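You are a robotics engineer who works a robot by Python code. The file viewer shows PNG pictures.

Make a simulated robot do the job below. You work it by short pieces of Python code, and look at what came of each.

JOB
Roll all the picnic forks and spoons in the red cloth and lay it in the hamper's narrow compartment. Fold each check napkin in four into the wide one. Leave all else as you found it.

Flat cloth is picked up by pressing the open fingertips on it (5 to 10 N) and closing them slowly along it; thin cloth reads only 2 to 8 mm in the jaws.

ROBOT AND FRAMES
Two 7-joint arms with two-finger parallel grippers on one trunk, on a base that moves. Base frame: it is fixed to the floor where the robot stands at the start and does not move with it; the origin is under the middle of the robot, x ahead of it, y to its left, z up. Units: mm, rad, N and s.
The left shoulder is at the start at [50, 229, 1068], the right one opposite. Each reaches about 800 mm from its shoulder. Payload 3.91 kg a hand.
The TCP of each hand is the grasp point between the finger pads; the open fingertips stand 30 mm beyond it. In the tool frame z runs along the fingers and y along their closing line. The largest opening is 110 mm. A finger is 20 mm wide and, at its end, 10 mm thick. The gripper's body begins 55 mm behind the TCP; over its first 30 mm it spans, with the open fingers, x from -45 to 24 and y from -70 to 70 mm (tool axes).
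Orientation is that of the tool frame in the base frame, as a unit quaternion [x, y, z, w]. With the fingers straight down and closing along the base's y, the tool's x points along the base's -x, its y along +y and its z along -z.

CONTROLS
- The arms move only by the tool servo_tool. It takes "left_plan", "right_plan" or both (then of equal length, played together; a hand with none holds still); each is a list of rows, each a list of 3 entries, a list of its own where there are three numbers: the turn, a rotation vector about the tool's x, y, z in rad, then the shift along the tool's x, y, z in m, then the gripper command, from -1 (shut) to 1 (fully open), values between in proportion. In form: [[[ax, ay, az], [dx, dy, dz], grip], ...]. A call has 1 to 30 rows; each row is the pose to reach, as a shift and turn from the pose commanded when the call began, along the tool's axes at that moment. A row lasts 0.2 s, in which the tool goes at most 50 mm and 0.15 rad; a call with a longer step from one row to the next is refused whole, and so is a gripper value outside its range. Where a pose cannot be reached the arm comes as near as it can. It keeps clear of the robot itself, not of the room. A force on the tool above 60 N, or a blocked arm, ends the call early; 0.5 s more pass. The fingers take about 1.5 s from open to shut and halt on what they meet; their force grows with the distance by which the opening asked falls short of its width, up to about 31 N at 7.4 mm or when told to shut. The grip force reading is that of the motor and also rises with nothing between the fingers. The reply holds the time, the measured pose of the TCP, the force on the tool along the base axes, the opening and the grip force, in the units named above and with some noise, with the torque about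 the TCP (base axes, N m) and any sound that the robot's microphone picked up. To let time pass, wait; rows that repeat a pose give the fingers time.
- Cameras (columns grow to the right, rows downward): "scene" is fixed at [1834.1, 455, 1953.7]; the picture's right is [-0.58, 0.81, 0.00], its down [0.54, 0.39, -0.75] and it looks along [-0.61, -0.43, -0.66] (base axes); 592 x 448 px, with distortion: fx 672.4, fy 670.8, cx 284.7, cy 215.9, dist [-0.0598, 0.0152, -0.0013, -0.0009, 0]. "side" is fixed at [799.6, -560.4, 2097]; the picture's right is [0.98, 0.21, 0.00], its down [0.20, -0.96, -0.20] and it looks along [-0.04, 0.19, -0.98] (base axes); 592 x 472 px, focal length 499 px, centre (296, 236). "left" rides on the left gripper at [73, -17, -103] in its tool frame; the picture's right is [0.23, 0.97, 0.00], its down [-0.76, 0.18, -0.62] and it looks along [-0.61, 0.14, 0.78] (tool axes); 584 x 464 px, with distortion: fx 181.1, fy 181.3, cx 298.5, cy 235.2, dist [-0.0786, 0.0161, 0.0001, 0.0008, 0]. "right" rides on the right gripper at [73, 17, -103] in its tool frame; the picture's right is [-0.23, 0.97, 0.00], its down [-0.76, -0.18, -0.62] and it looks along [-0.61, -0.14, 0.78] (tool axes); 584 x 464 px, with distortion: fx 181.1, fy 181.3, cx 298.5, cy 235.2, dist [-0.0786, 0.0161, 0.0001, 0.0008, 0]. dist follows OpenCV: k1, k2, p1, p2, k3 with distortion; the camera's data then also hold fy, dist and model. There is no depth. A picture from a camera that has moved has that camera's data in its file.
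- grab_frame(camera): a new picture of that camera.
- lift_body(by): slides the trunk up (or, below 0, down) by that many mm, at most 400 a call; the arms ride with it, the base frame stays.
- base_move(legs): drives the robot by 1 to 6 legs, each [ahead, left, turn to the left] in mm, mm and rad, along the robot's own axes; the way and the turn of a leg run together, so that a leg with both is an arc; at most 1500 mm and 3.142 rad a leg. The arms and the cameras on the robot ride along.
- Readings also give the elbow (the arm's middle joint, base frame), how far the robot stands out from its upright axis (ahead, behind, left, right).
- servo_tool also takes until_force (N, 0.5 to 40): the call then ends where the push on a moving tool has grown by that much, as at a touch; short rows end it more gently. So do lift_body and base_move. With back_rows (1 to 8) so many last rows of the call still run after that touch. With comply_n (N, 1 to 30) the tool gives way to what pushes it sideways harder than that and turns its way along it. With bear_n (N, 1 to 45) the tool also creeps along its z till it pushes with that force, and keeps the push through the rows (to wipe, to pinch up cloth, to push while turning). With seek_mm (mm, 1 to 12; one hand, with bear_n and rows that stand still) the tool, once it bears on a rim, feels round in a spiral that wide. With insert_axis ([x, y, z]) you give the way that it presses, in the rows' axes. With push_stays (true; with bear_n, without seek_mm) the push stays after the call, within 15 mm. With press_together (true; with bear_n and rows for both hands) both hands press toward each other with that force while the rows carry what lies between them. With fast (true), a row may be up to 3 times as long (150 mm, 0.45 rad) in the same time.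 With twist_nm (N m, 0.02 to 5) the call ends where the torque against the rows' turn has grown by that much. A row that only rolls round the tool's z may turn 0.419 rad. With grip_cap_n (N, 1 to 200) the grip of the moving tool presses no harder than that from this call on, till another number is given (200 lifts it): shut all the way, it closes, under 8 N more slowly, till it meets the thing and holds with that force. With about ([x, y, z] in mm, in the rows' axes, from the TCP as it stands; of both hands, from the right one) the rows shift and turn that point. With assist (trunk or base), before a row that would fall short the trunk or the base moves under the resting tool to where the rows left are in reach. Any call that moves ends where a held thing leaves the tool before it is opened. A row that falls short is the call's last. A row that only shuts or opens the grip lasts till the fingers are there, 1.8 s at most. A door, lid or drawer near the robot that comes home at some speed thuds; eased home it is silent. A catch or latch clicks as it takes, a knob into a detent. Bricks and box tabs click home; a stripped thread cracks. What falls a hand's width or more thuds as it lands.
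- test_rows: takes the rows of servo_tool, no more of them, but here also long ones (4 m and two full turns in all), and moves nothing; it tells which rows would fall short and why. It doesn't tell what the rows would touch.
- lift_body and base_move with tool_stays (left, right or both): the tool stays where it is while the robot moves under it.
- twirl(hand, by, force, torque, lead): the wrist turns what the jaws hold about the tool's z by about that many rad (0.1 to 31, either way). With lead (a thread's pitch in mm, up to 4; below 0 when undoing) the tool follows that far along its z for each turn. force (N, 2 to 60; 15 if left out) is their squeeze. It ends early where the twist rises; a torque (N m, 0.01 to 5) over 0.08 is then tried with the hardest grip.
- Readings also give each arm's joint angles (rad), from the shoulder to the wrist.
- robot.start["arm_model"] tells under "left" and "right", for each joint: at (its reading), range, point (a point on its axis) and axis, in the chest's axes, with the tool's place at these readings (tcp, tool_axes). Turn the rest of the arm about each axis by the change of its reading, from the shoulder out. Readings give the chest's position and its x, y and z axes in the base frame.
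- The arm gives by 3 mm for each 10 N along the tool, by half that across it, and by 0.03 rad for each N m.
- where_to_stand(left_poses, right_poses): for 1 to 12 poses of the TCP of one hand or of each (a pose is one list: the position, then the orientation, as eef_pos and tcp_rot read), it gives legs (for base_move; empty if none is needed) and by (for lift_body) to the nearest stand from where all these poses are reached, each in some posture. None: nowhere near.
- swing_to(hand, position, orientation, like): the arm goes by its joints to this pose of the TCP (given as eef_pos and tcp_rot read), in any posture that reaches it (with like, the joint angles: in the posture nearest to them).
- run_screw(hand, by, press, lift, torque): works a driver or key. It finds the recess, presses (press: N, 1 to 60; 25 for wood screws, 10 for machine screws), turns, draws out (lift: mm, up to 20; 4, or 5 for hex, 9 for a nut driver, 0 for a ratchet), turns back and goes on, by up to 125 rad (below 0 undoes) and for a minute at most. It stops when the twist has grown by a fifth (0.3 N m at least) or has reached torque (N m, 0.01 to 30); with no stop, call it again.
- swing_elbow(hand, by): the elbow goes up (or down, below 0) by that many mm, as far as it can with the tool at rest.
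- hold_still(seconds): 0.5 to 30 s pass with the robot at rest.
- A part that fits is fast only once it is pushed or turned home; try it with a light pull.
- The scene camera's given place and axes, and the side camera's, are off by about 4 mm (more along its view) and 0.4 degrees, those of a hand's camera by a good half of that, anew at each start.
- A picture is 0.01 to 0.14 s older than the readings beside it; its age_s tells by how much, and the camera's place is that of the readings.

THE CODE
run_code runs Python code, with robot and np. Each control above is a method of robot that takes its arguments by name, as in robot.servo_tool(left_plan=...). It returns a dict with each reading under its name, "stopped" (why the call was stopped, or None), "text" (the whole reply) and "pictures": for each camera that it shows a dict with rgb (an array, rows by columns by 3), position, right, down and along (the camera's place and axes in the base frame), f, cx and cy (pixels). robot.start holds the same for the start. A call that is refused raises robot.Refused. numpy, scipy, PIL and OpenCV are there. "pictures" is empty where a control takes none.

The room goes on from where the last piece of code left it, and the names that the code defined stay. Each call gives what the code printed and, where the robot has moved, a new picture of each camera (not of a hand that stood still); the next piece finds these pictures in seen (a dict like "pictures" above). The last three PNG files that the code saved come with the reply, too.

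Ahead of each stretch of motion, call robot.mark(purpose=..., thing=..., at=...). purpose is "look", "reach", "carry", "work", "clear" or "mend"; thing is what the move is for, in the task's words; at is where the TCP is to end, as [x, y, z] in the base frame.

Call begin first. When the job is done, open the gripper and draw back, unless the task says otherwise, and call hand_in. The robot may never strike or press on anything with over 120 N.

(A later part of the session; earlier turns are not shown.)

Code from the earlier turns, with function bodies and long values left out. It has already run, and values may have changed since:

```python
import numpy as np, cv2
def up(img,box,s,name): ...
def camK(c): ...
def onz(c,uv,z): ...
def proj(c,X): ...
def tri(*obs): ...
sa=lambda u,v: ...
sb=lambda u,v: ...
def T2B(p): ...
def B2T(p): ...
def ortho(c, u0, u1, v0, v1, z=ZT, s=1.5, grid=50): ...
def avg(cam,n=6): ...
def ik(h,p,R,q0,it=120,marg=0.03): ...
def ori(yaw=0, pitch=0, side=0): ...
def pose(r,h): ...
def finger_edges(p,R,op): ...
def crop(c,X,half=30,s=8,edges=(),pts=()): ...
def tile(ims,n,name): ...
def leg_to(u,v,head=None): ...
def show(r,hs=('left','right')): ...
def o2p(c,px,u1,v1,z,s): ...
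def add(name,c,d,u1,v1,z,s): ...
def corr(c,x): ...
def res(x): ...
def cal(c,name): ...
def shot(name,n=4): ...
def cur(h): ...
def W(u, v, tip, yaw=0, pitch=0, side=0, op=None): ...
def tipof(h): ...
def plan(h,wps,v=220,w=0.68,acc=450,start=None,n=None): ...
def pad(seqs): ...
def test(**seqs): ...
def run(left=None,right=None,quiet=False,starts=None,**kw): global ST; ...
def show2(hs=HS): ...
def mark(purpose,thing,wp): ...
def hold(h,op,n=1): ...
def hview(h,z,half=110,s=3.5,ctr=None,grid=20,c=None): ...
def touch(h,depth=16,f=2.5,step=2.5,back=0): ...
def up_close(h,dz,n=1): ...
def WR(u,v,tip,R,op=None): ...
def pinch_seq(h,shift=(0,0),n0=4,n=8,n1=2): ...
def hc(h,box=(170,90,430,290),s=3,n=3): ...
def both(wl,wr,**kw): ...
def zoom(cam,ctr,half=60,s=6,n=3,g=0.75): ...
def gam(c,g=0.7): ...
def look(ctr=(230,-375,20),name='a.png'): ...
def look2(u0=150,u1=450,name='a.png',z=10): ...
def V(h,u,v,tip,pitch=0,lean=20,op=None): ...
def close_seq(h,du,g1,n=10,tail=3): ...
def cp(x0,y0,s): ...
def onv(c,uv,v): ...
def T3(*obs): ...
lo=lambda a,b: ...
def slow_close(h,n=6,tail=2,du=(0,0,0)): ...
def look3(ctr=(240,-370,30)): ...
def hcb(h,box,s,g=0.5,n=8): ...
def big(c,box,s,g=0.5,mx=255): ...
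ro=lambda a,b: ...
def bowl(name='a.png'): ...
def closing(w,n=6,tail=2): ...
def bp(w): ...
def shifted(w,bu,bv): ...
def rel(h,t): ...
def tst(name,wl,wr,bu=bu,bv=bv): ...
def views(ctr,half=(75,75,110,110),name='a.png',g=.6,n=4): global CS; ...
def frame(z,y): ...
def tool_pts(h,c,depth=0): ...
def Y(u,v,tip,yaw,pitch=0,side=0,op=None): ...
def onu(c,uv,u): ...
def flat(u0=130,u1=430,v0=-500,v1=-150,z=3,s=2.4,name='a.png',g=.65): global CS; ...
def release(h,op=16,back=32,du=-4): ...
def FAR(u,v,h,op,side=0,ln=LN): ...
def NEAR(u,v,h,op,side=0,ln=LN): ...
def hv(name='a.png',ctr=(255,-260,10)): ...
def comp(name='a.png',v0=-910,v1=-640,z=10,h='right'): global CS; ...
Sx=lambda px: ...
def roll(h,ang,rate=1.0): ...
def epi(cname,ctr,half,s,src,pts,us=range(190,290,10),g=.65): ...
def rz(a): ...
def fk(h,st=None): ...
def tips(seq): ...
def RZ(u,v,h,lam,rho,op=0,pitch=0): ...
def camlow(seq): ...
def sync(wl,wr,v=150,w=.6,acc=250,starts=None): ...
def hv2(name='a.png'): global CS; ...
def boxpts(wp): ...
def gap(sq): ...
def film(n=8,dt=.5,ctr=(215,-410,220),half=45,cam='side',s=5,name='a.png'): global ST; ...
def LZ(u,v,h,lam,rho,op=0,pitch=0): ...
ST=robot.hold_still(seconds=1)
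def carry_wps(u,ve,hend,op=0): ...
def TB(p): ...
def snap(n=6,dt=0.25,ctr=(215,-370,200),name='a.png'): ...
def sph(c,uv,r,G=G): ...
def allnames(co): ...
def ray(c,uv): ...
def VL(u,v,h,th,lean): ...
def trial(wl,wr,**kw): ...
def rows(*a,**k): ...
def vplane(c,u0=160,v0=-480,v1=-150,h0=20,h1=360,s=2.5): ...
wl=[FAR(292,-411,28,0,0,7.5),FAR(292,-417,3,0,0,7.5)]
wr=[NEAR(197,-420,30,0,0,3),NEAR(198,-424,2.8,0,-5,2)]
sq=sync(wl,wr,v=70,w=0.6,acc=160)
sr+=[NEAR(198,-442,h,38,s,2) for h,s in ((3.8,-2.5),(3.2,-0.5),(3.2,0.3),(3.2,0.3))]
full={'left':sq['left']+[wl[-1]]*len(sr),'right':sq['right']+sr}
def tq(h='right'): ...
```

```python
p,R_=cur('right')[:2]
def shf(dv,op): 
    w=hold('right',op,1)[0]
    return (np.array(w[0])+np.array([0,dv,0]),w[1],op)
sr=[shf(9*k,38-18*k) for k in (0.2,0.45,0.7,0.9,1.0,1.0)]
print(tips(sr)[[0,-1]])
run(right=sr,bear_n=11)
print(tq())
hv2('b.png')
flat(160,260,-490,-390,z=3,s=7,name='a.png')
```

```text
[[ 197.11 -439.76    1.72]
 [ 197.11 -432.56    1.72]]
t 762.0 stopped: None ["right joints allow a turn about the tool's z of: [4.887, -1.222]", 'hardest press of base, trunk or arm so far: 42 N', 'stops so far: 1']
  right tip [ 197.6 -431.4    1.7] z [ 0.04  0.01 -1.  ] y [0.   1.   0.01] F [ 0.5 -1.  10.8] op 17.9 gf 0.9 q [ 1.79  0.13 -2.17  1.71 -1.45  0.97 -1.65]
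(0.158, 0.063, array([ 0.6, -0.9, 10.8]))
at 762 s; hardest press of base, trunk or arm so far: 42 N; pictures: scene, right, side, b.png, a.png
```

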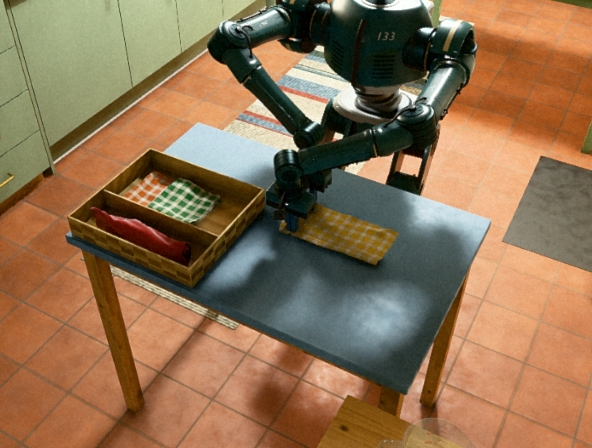

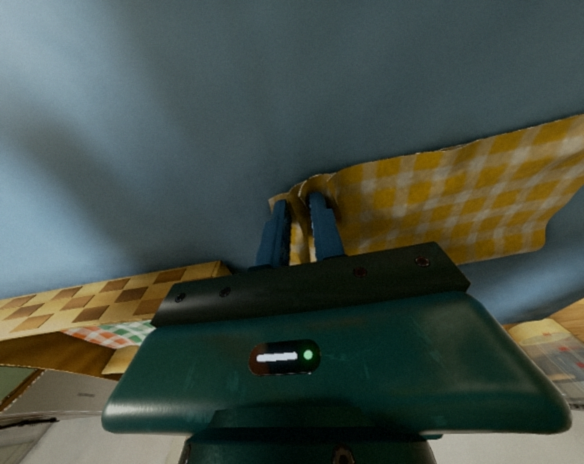

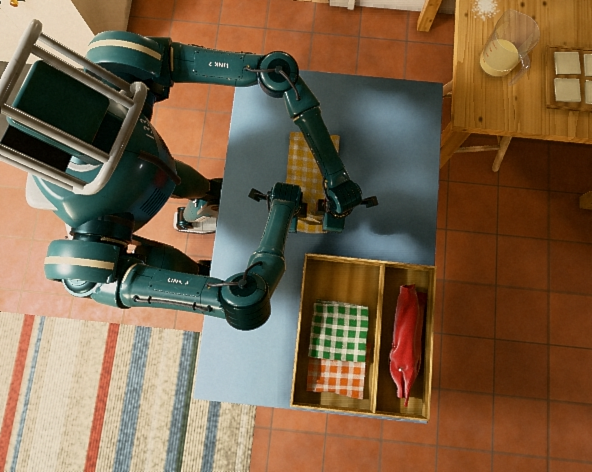

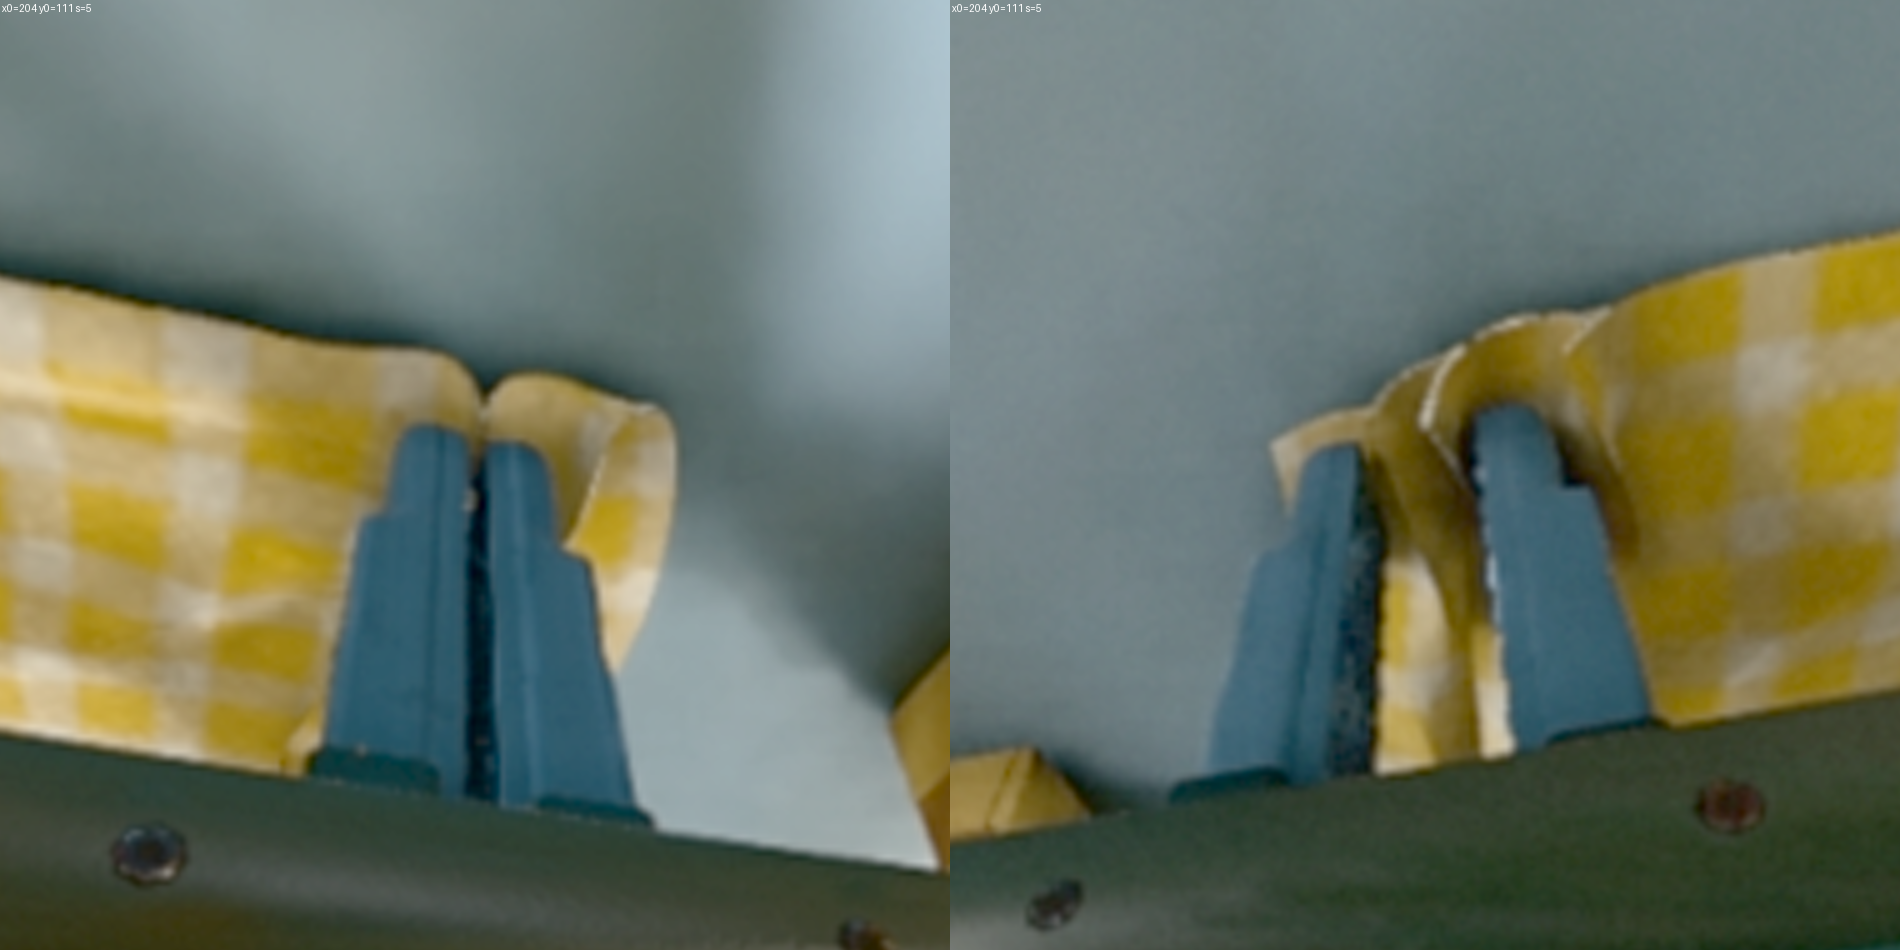

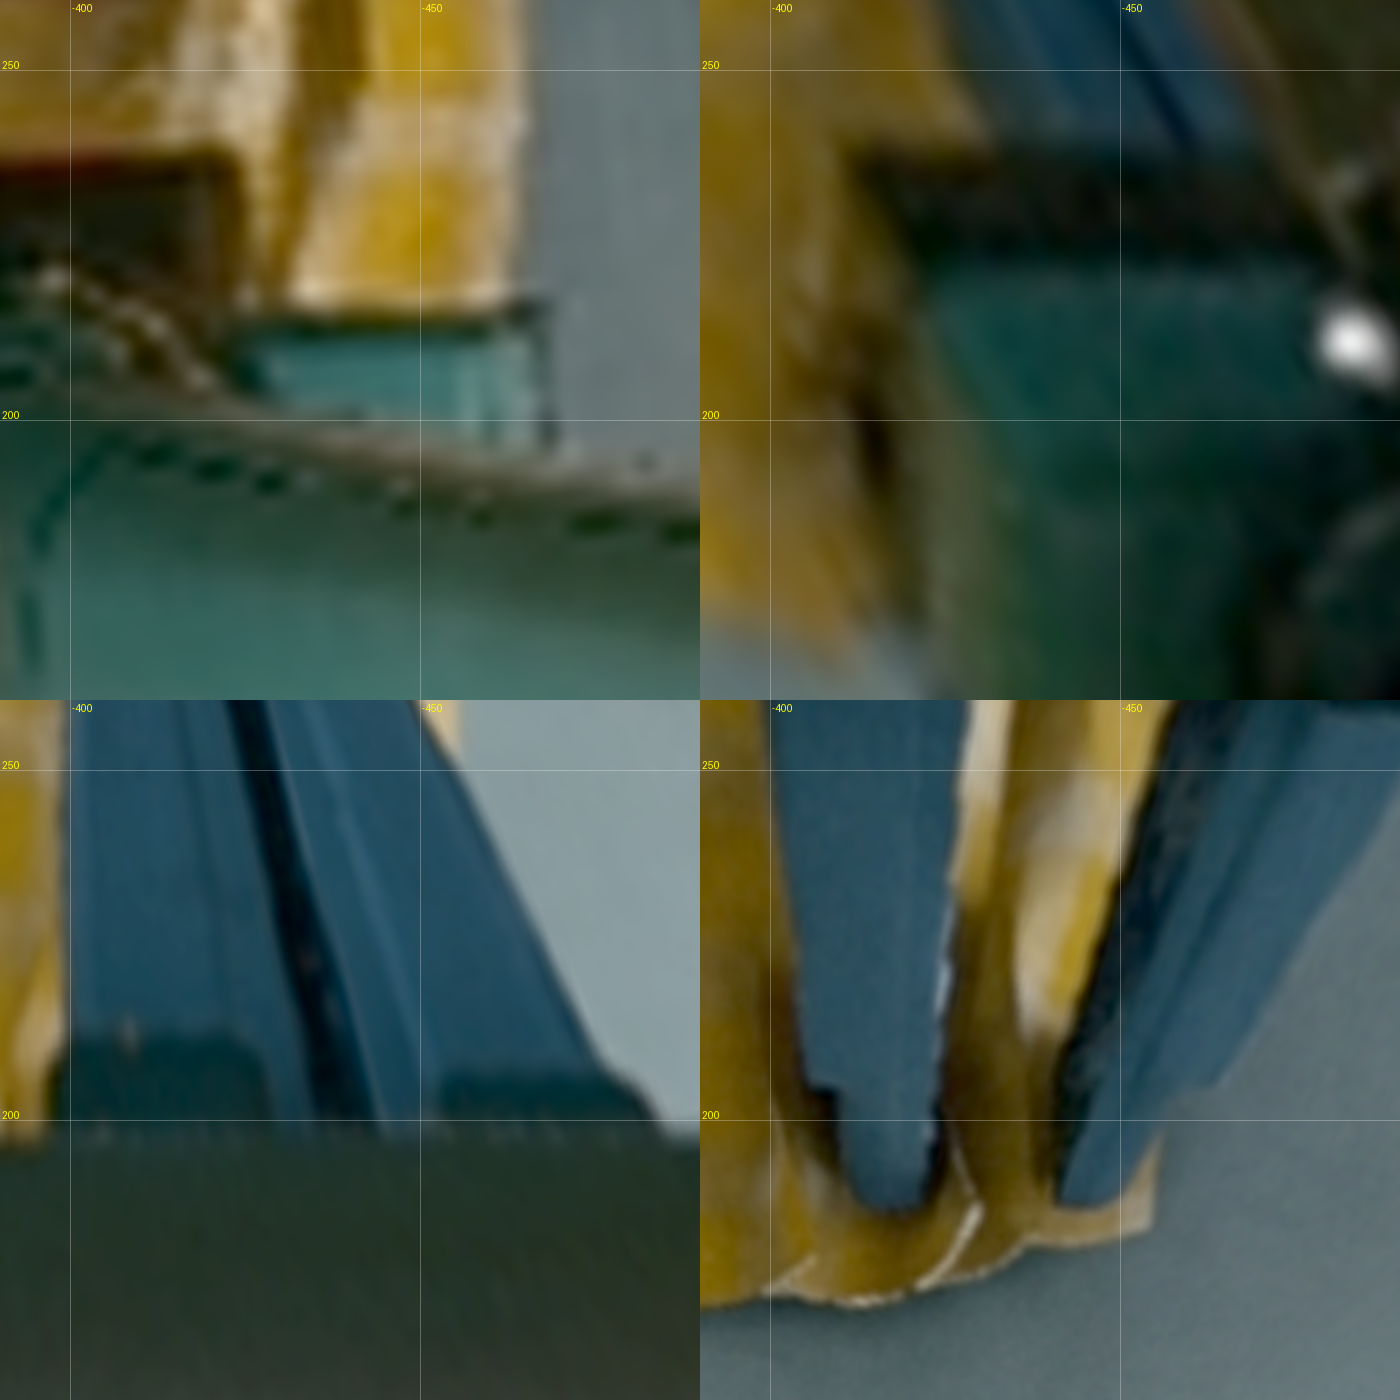

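```python
cr=shot('right',16); cl=shot('left',10); cd=shot('side',12)
tp=tipof('right')
pts=[TB((178,-434,h)) for h in (1,6,11,16)]+[TB((200,-434,h)) for h in (1,6,11,16)]
a=crop(gam(cr,0.55),TB((192,-428,6)),40,11,pts=pts)
b=crop(gam(cr,0.55),TB((192,-380,6)),73,6)
c=crop(gam(cd,0.8),TB((235,-420,6)),27,16)
d=crop(gam(cl,0.6),TB((240,-400,6)),73,6)
tile([a,b,c,d],2,'a.png')
```

```text
at 762 s; hardest press of base, trunk or arm so far: 42 N; pictures: a.png
```

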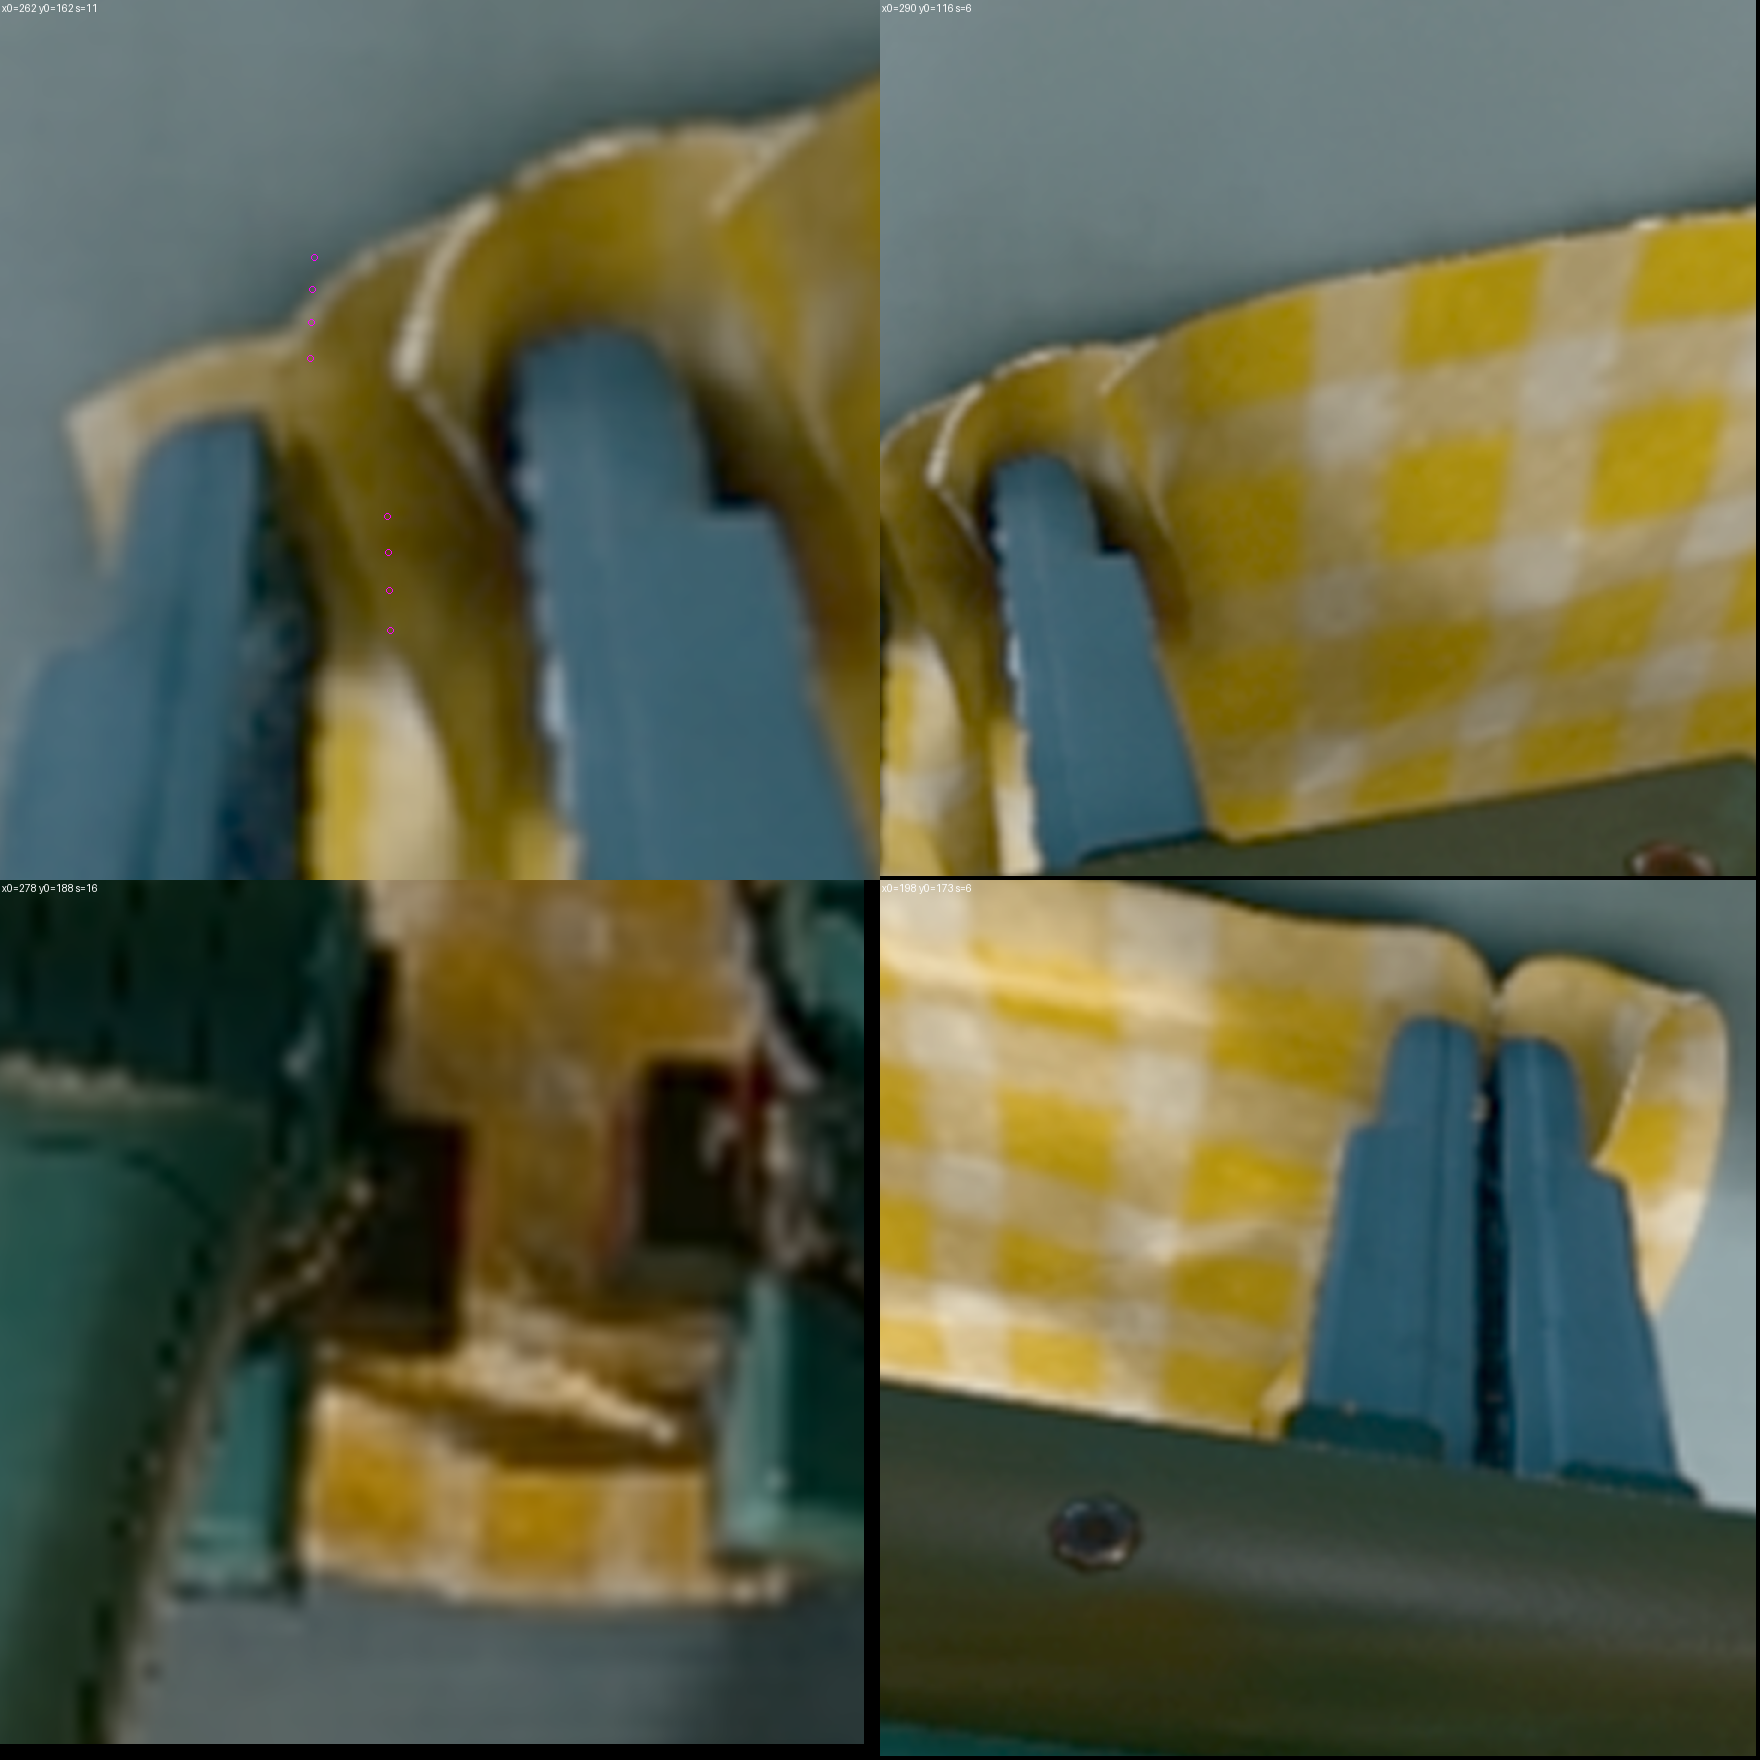

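```python
t_=tipof('right'); v_out=t_[1]-19; h0=t_[2]
def tilt_wp(s,op):
    d=op/2+10
    return NEAR(t_[0],v_out+d*np.cos(np.radians(s)),h0+d*np.sin(np.radians(s))+0.8,op,s,2)
sr=[tilt_wp(s,18) for s in (3,6.5,10,12,12)]
run(right=sr,bear_n=7)
print(tq())
cr=shot('right',10)
a=crop(gam(cr,0.55),TB((192,-428,6)),40,11,pts=pts)
cd=shot('side',8); c=crop(gam(cd,0.8),TB((235,-420,6)),27,16)
tile([a,c],2,'a.png')
```

```text
t 763.1 stopped: None ["right joints allow a turn about the tool's z of: [4.887, -1.222]", 'hardest press of base, trunk or arm so far: 42 N', 'stops so far: 1']
  right tip [ 197.6 -432.     4.8] z [ 0.03  0.2  -0.98] y [0.   0.98 0.2 ] F [-0.5 -1.2  9.1] op 17.7 gf 0.0 q [ 1.76  0.28 -2.15  1.8  -1.5   0.82 -1.69]
(-0.072, 0.078, array([-0.4, -1.3,  9.1]))
at 763 s; hardest press of base, trunk or arm so far: 42 N; pictures: scene, right, side, a.png
```

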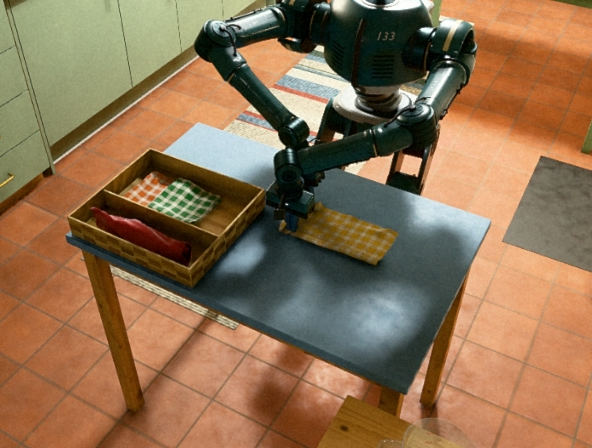

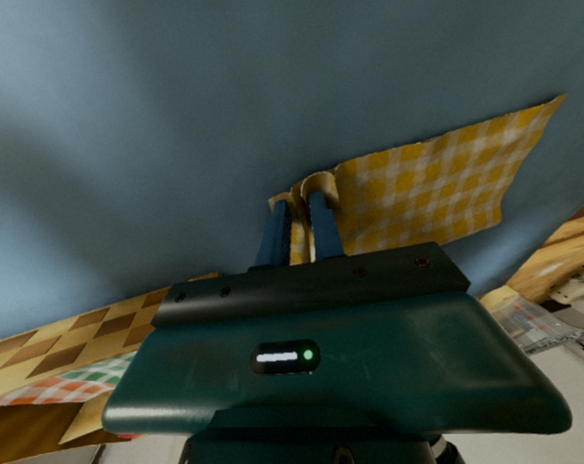

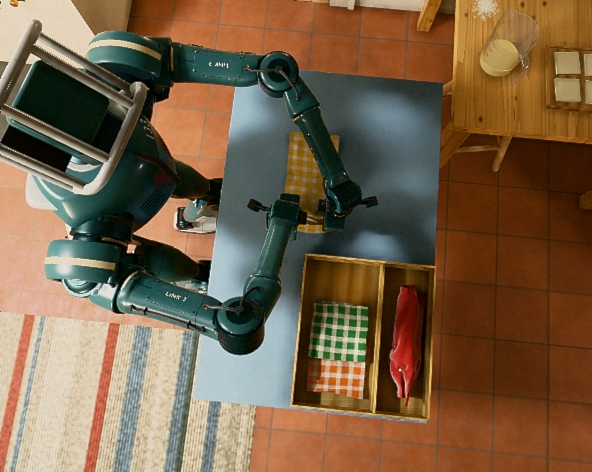

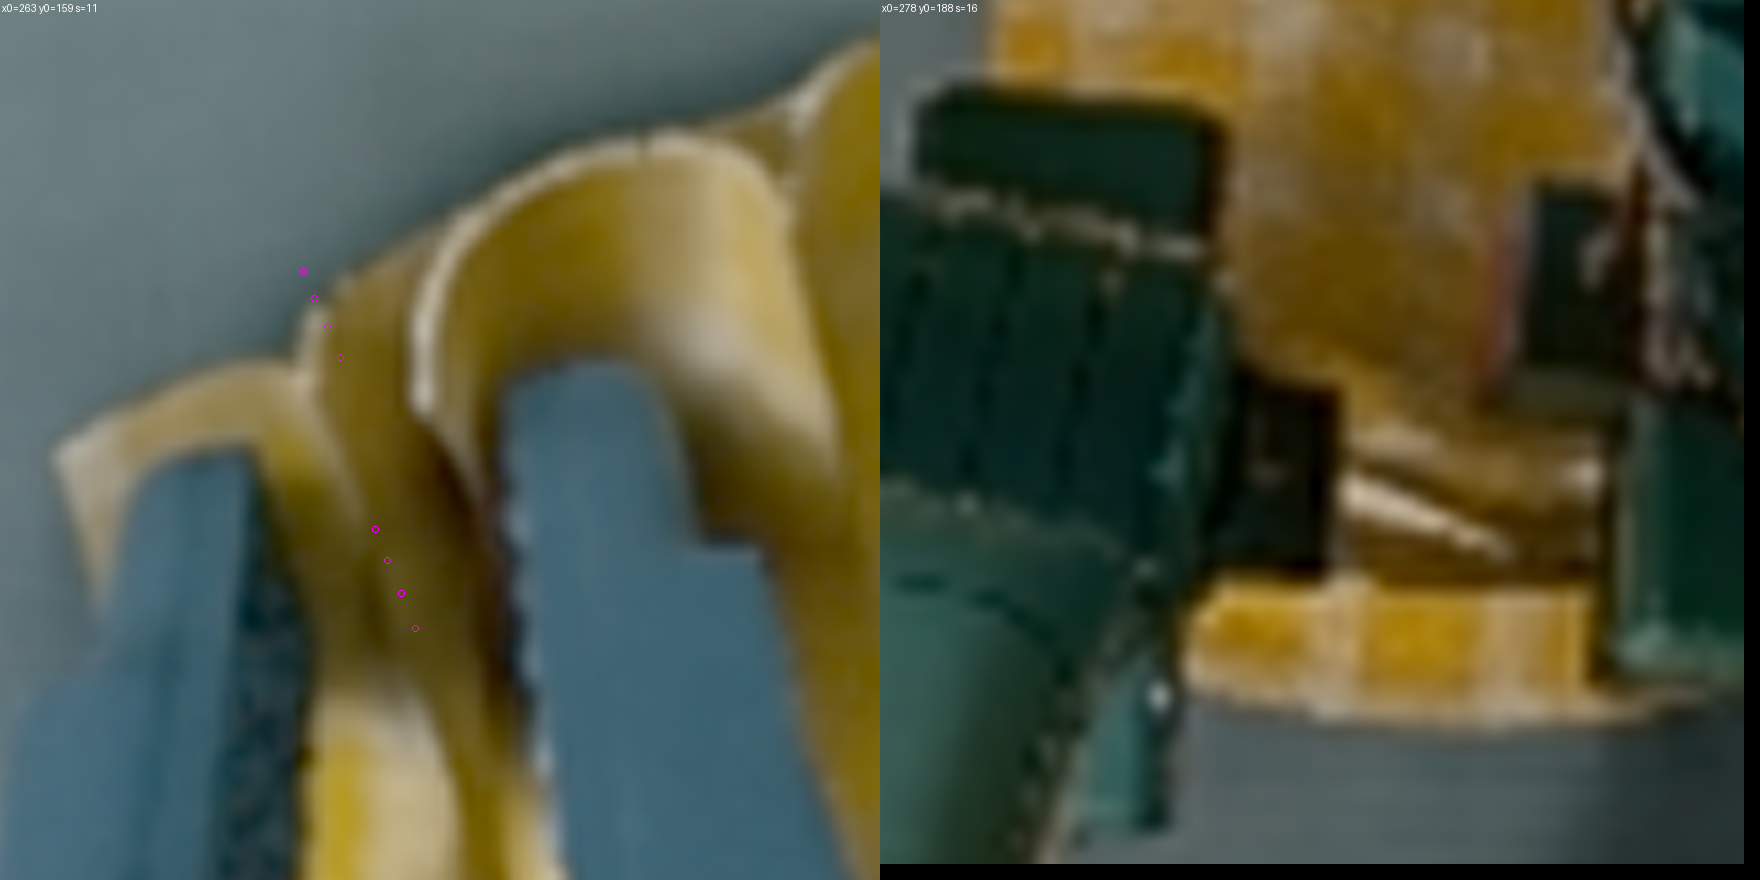

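```python
t_=tipof('right')
s=np.radians(12)
sr=[NEAR(t_[0],t_[1]-d*np.cos(s),t_[2]-d*np.sin(s),op,12,2) for d,op in ((1.2,14),(3,10),(5,6),(7,0),(7.5,0),(7.5,0),(7.5,0),(7.5,0))]
run(right=sr,bear_n=6)
print(tq())
cr=shot('right',10)
a=crop(gam(cr,0.55),TB((192,-435,6)),40,11)
cd=shot('side',8); c=crop(gam(cd,0.8),TB((235,-420,6)),27,16)
tile([a,c],2,'a.png')
```

```text
t 765.1 stopped: None ["right joints allow a turn about the tool's z of: [4.887, -1.222]", 'hardest press of base, trunk or arm so far: 42 N', 'stops so far: 1']
  right tip [ 197.4 -438.8    3.7] z [ 0.04  0.22 -0.98] y [-0.    0.98  0.22] F [0.8 0.7 5.6] op 2.1 gf 30.5 q [ 1.76  0.31 -2.16  1.82 -1.52  0.8  -1.7 ]
(0.161, 0.002, array([0.7, 0.8, 5.6]))
at 765 s; hardest press of base, trunk or arm so far: 42 N; pictures: scene, right, side, a.png
```

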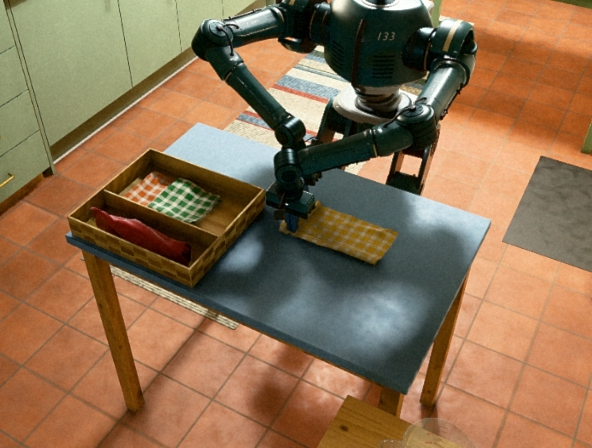

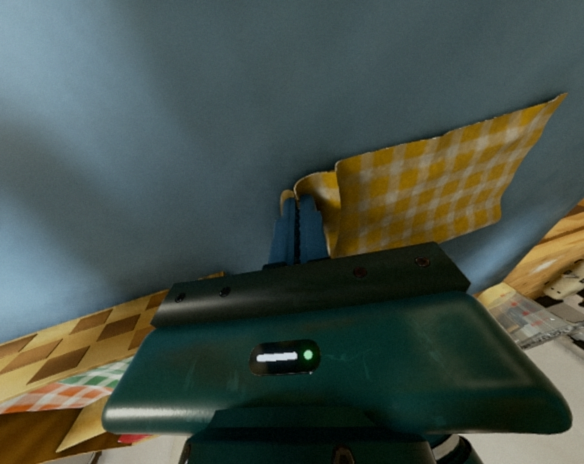

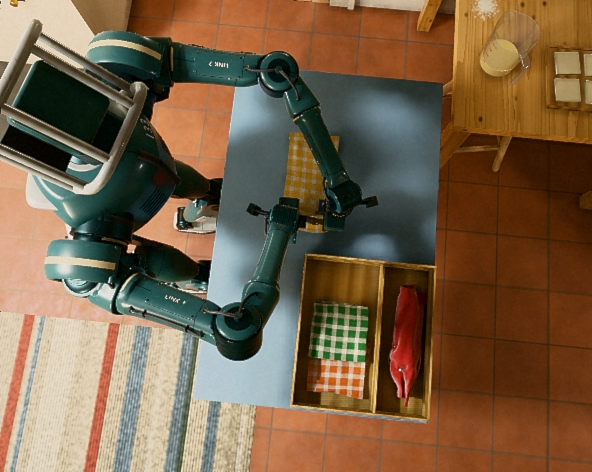

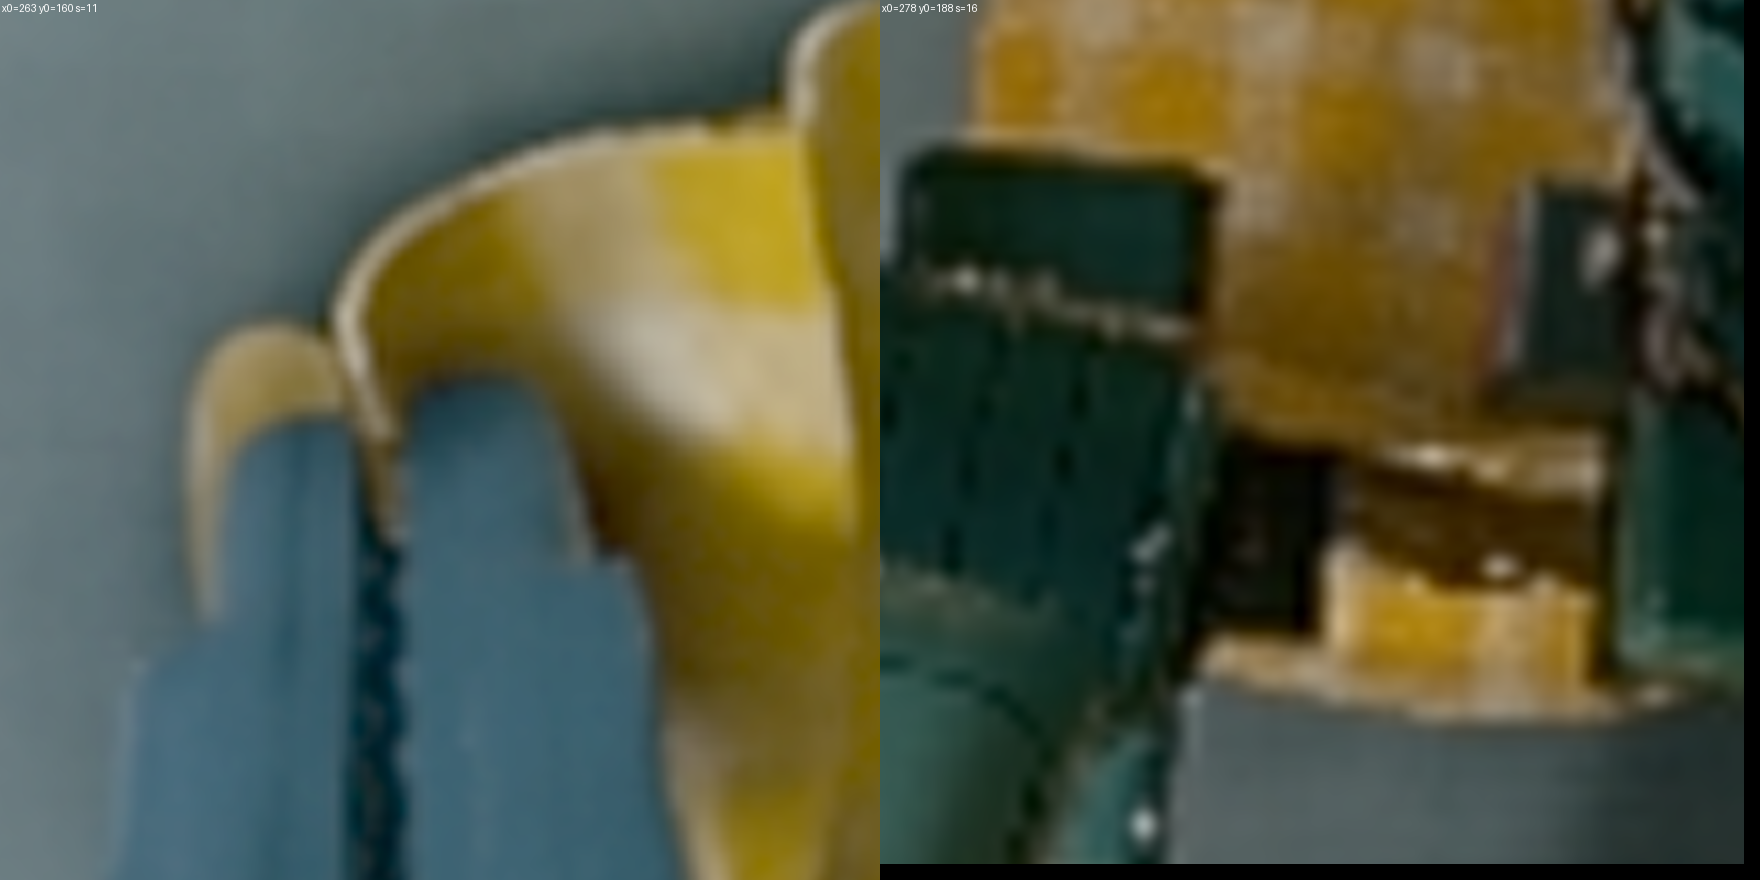

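```python
wl=[FAR(292,-413,25,0,0,7.5),FAR(291.5,-393,54,0,0,7)]
wr=[NEAR(196.5,-433,30,0,9,3),NEAR(195.5,-411,64,0,6,4)]
sq=sync(wl,wr,v=60,w=0.6,acc=140)
print(gap(sq))
mark('work','yellow check napkin',NEAR(193,-226,14.5,0,6,4))
run(**sq)
hv2('b.png')
views((245,-400,30),(50,45,130,130),'a.png',g=0.6,n=4)
```

```text
[21, 23, 24, 23, 23, 23, 23]
t 766.9 stopped: None ["left joints allow a turn about the tool's z of: [4.014, -2.094]", "right joints allow a turn about the tool's z of: [5.061, -1.396]", 'hardest press of base, trunk or arm so far: 42 N', 'stops so far: 1']
  left tip [ 291.4 -393.7   53.8] z [-0.12  0.   -0.99] y [-0. -1. -0.] F [ 0.3 -0.8  0.7] op 1.8 gf 31.0 q [ 1.61  0.2  -1.83  1.23 -1.35  1.42  1.  ]
  right tip [ 195.7 -412.5   60.5] z [ 0.07  0.1  -0.99] y [0.   0.99 0.1 ] F [ 0.4 -0.8 -0.7] op 2.1 gf 31.7 q [ 1.88  0.2  -2.07  1.8  -1.41  0.98 -1.63]
at 767 s; hardest press of base, trunk or arm so far: 42 N; pictures: scene, right, left, side, b.png, a.png
```

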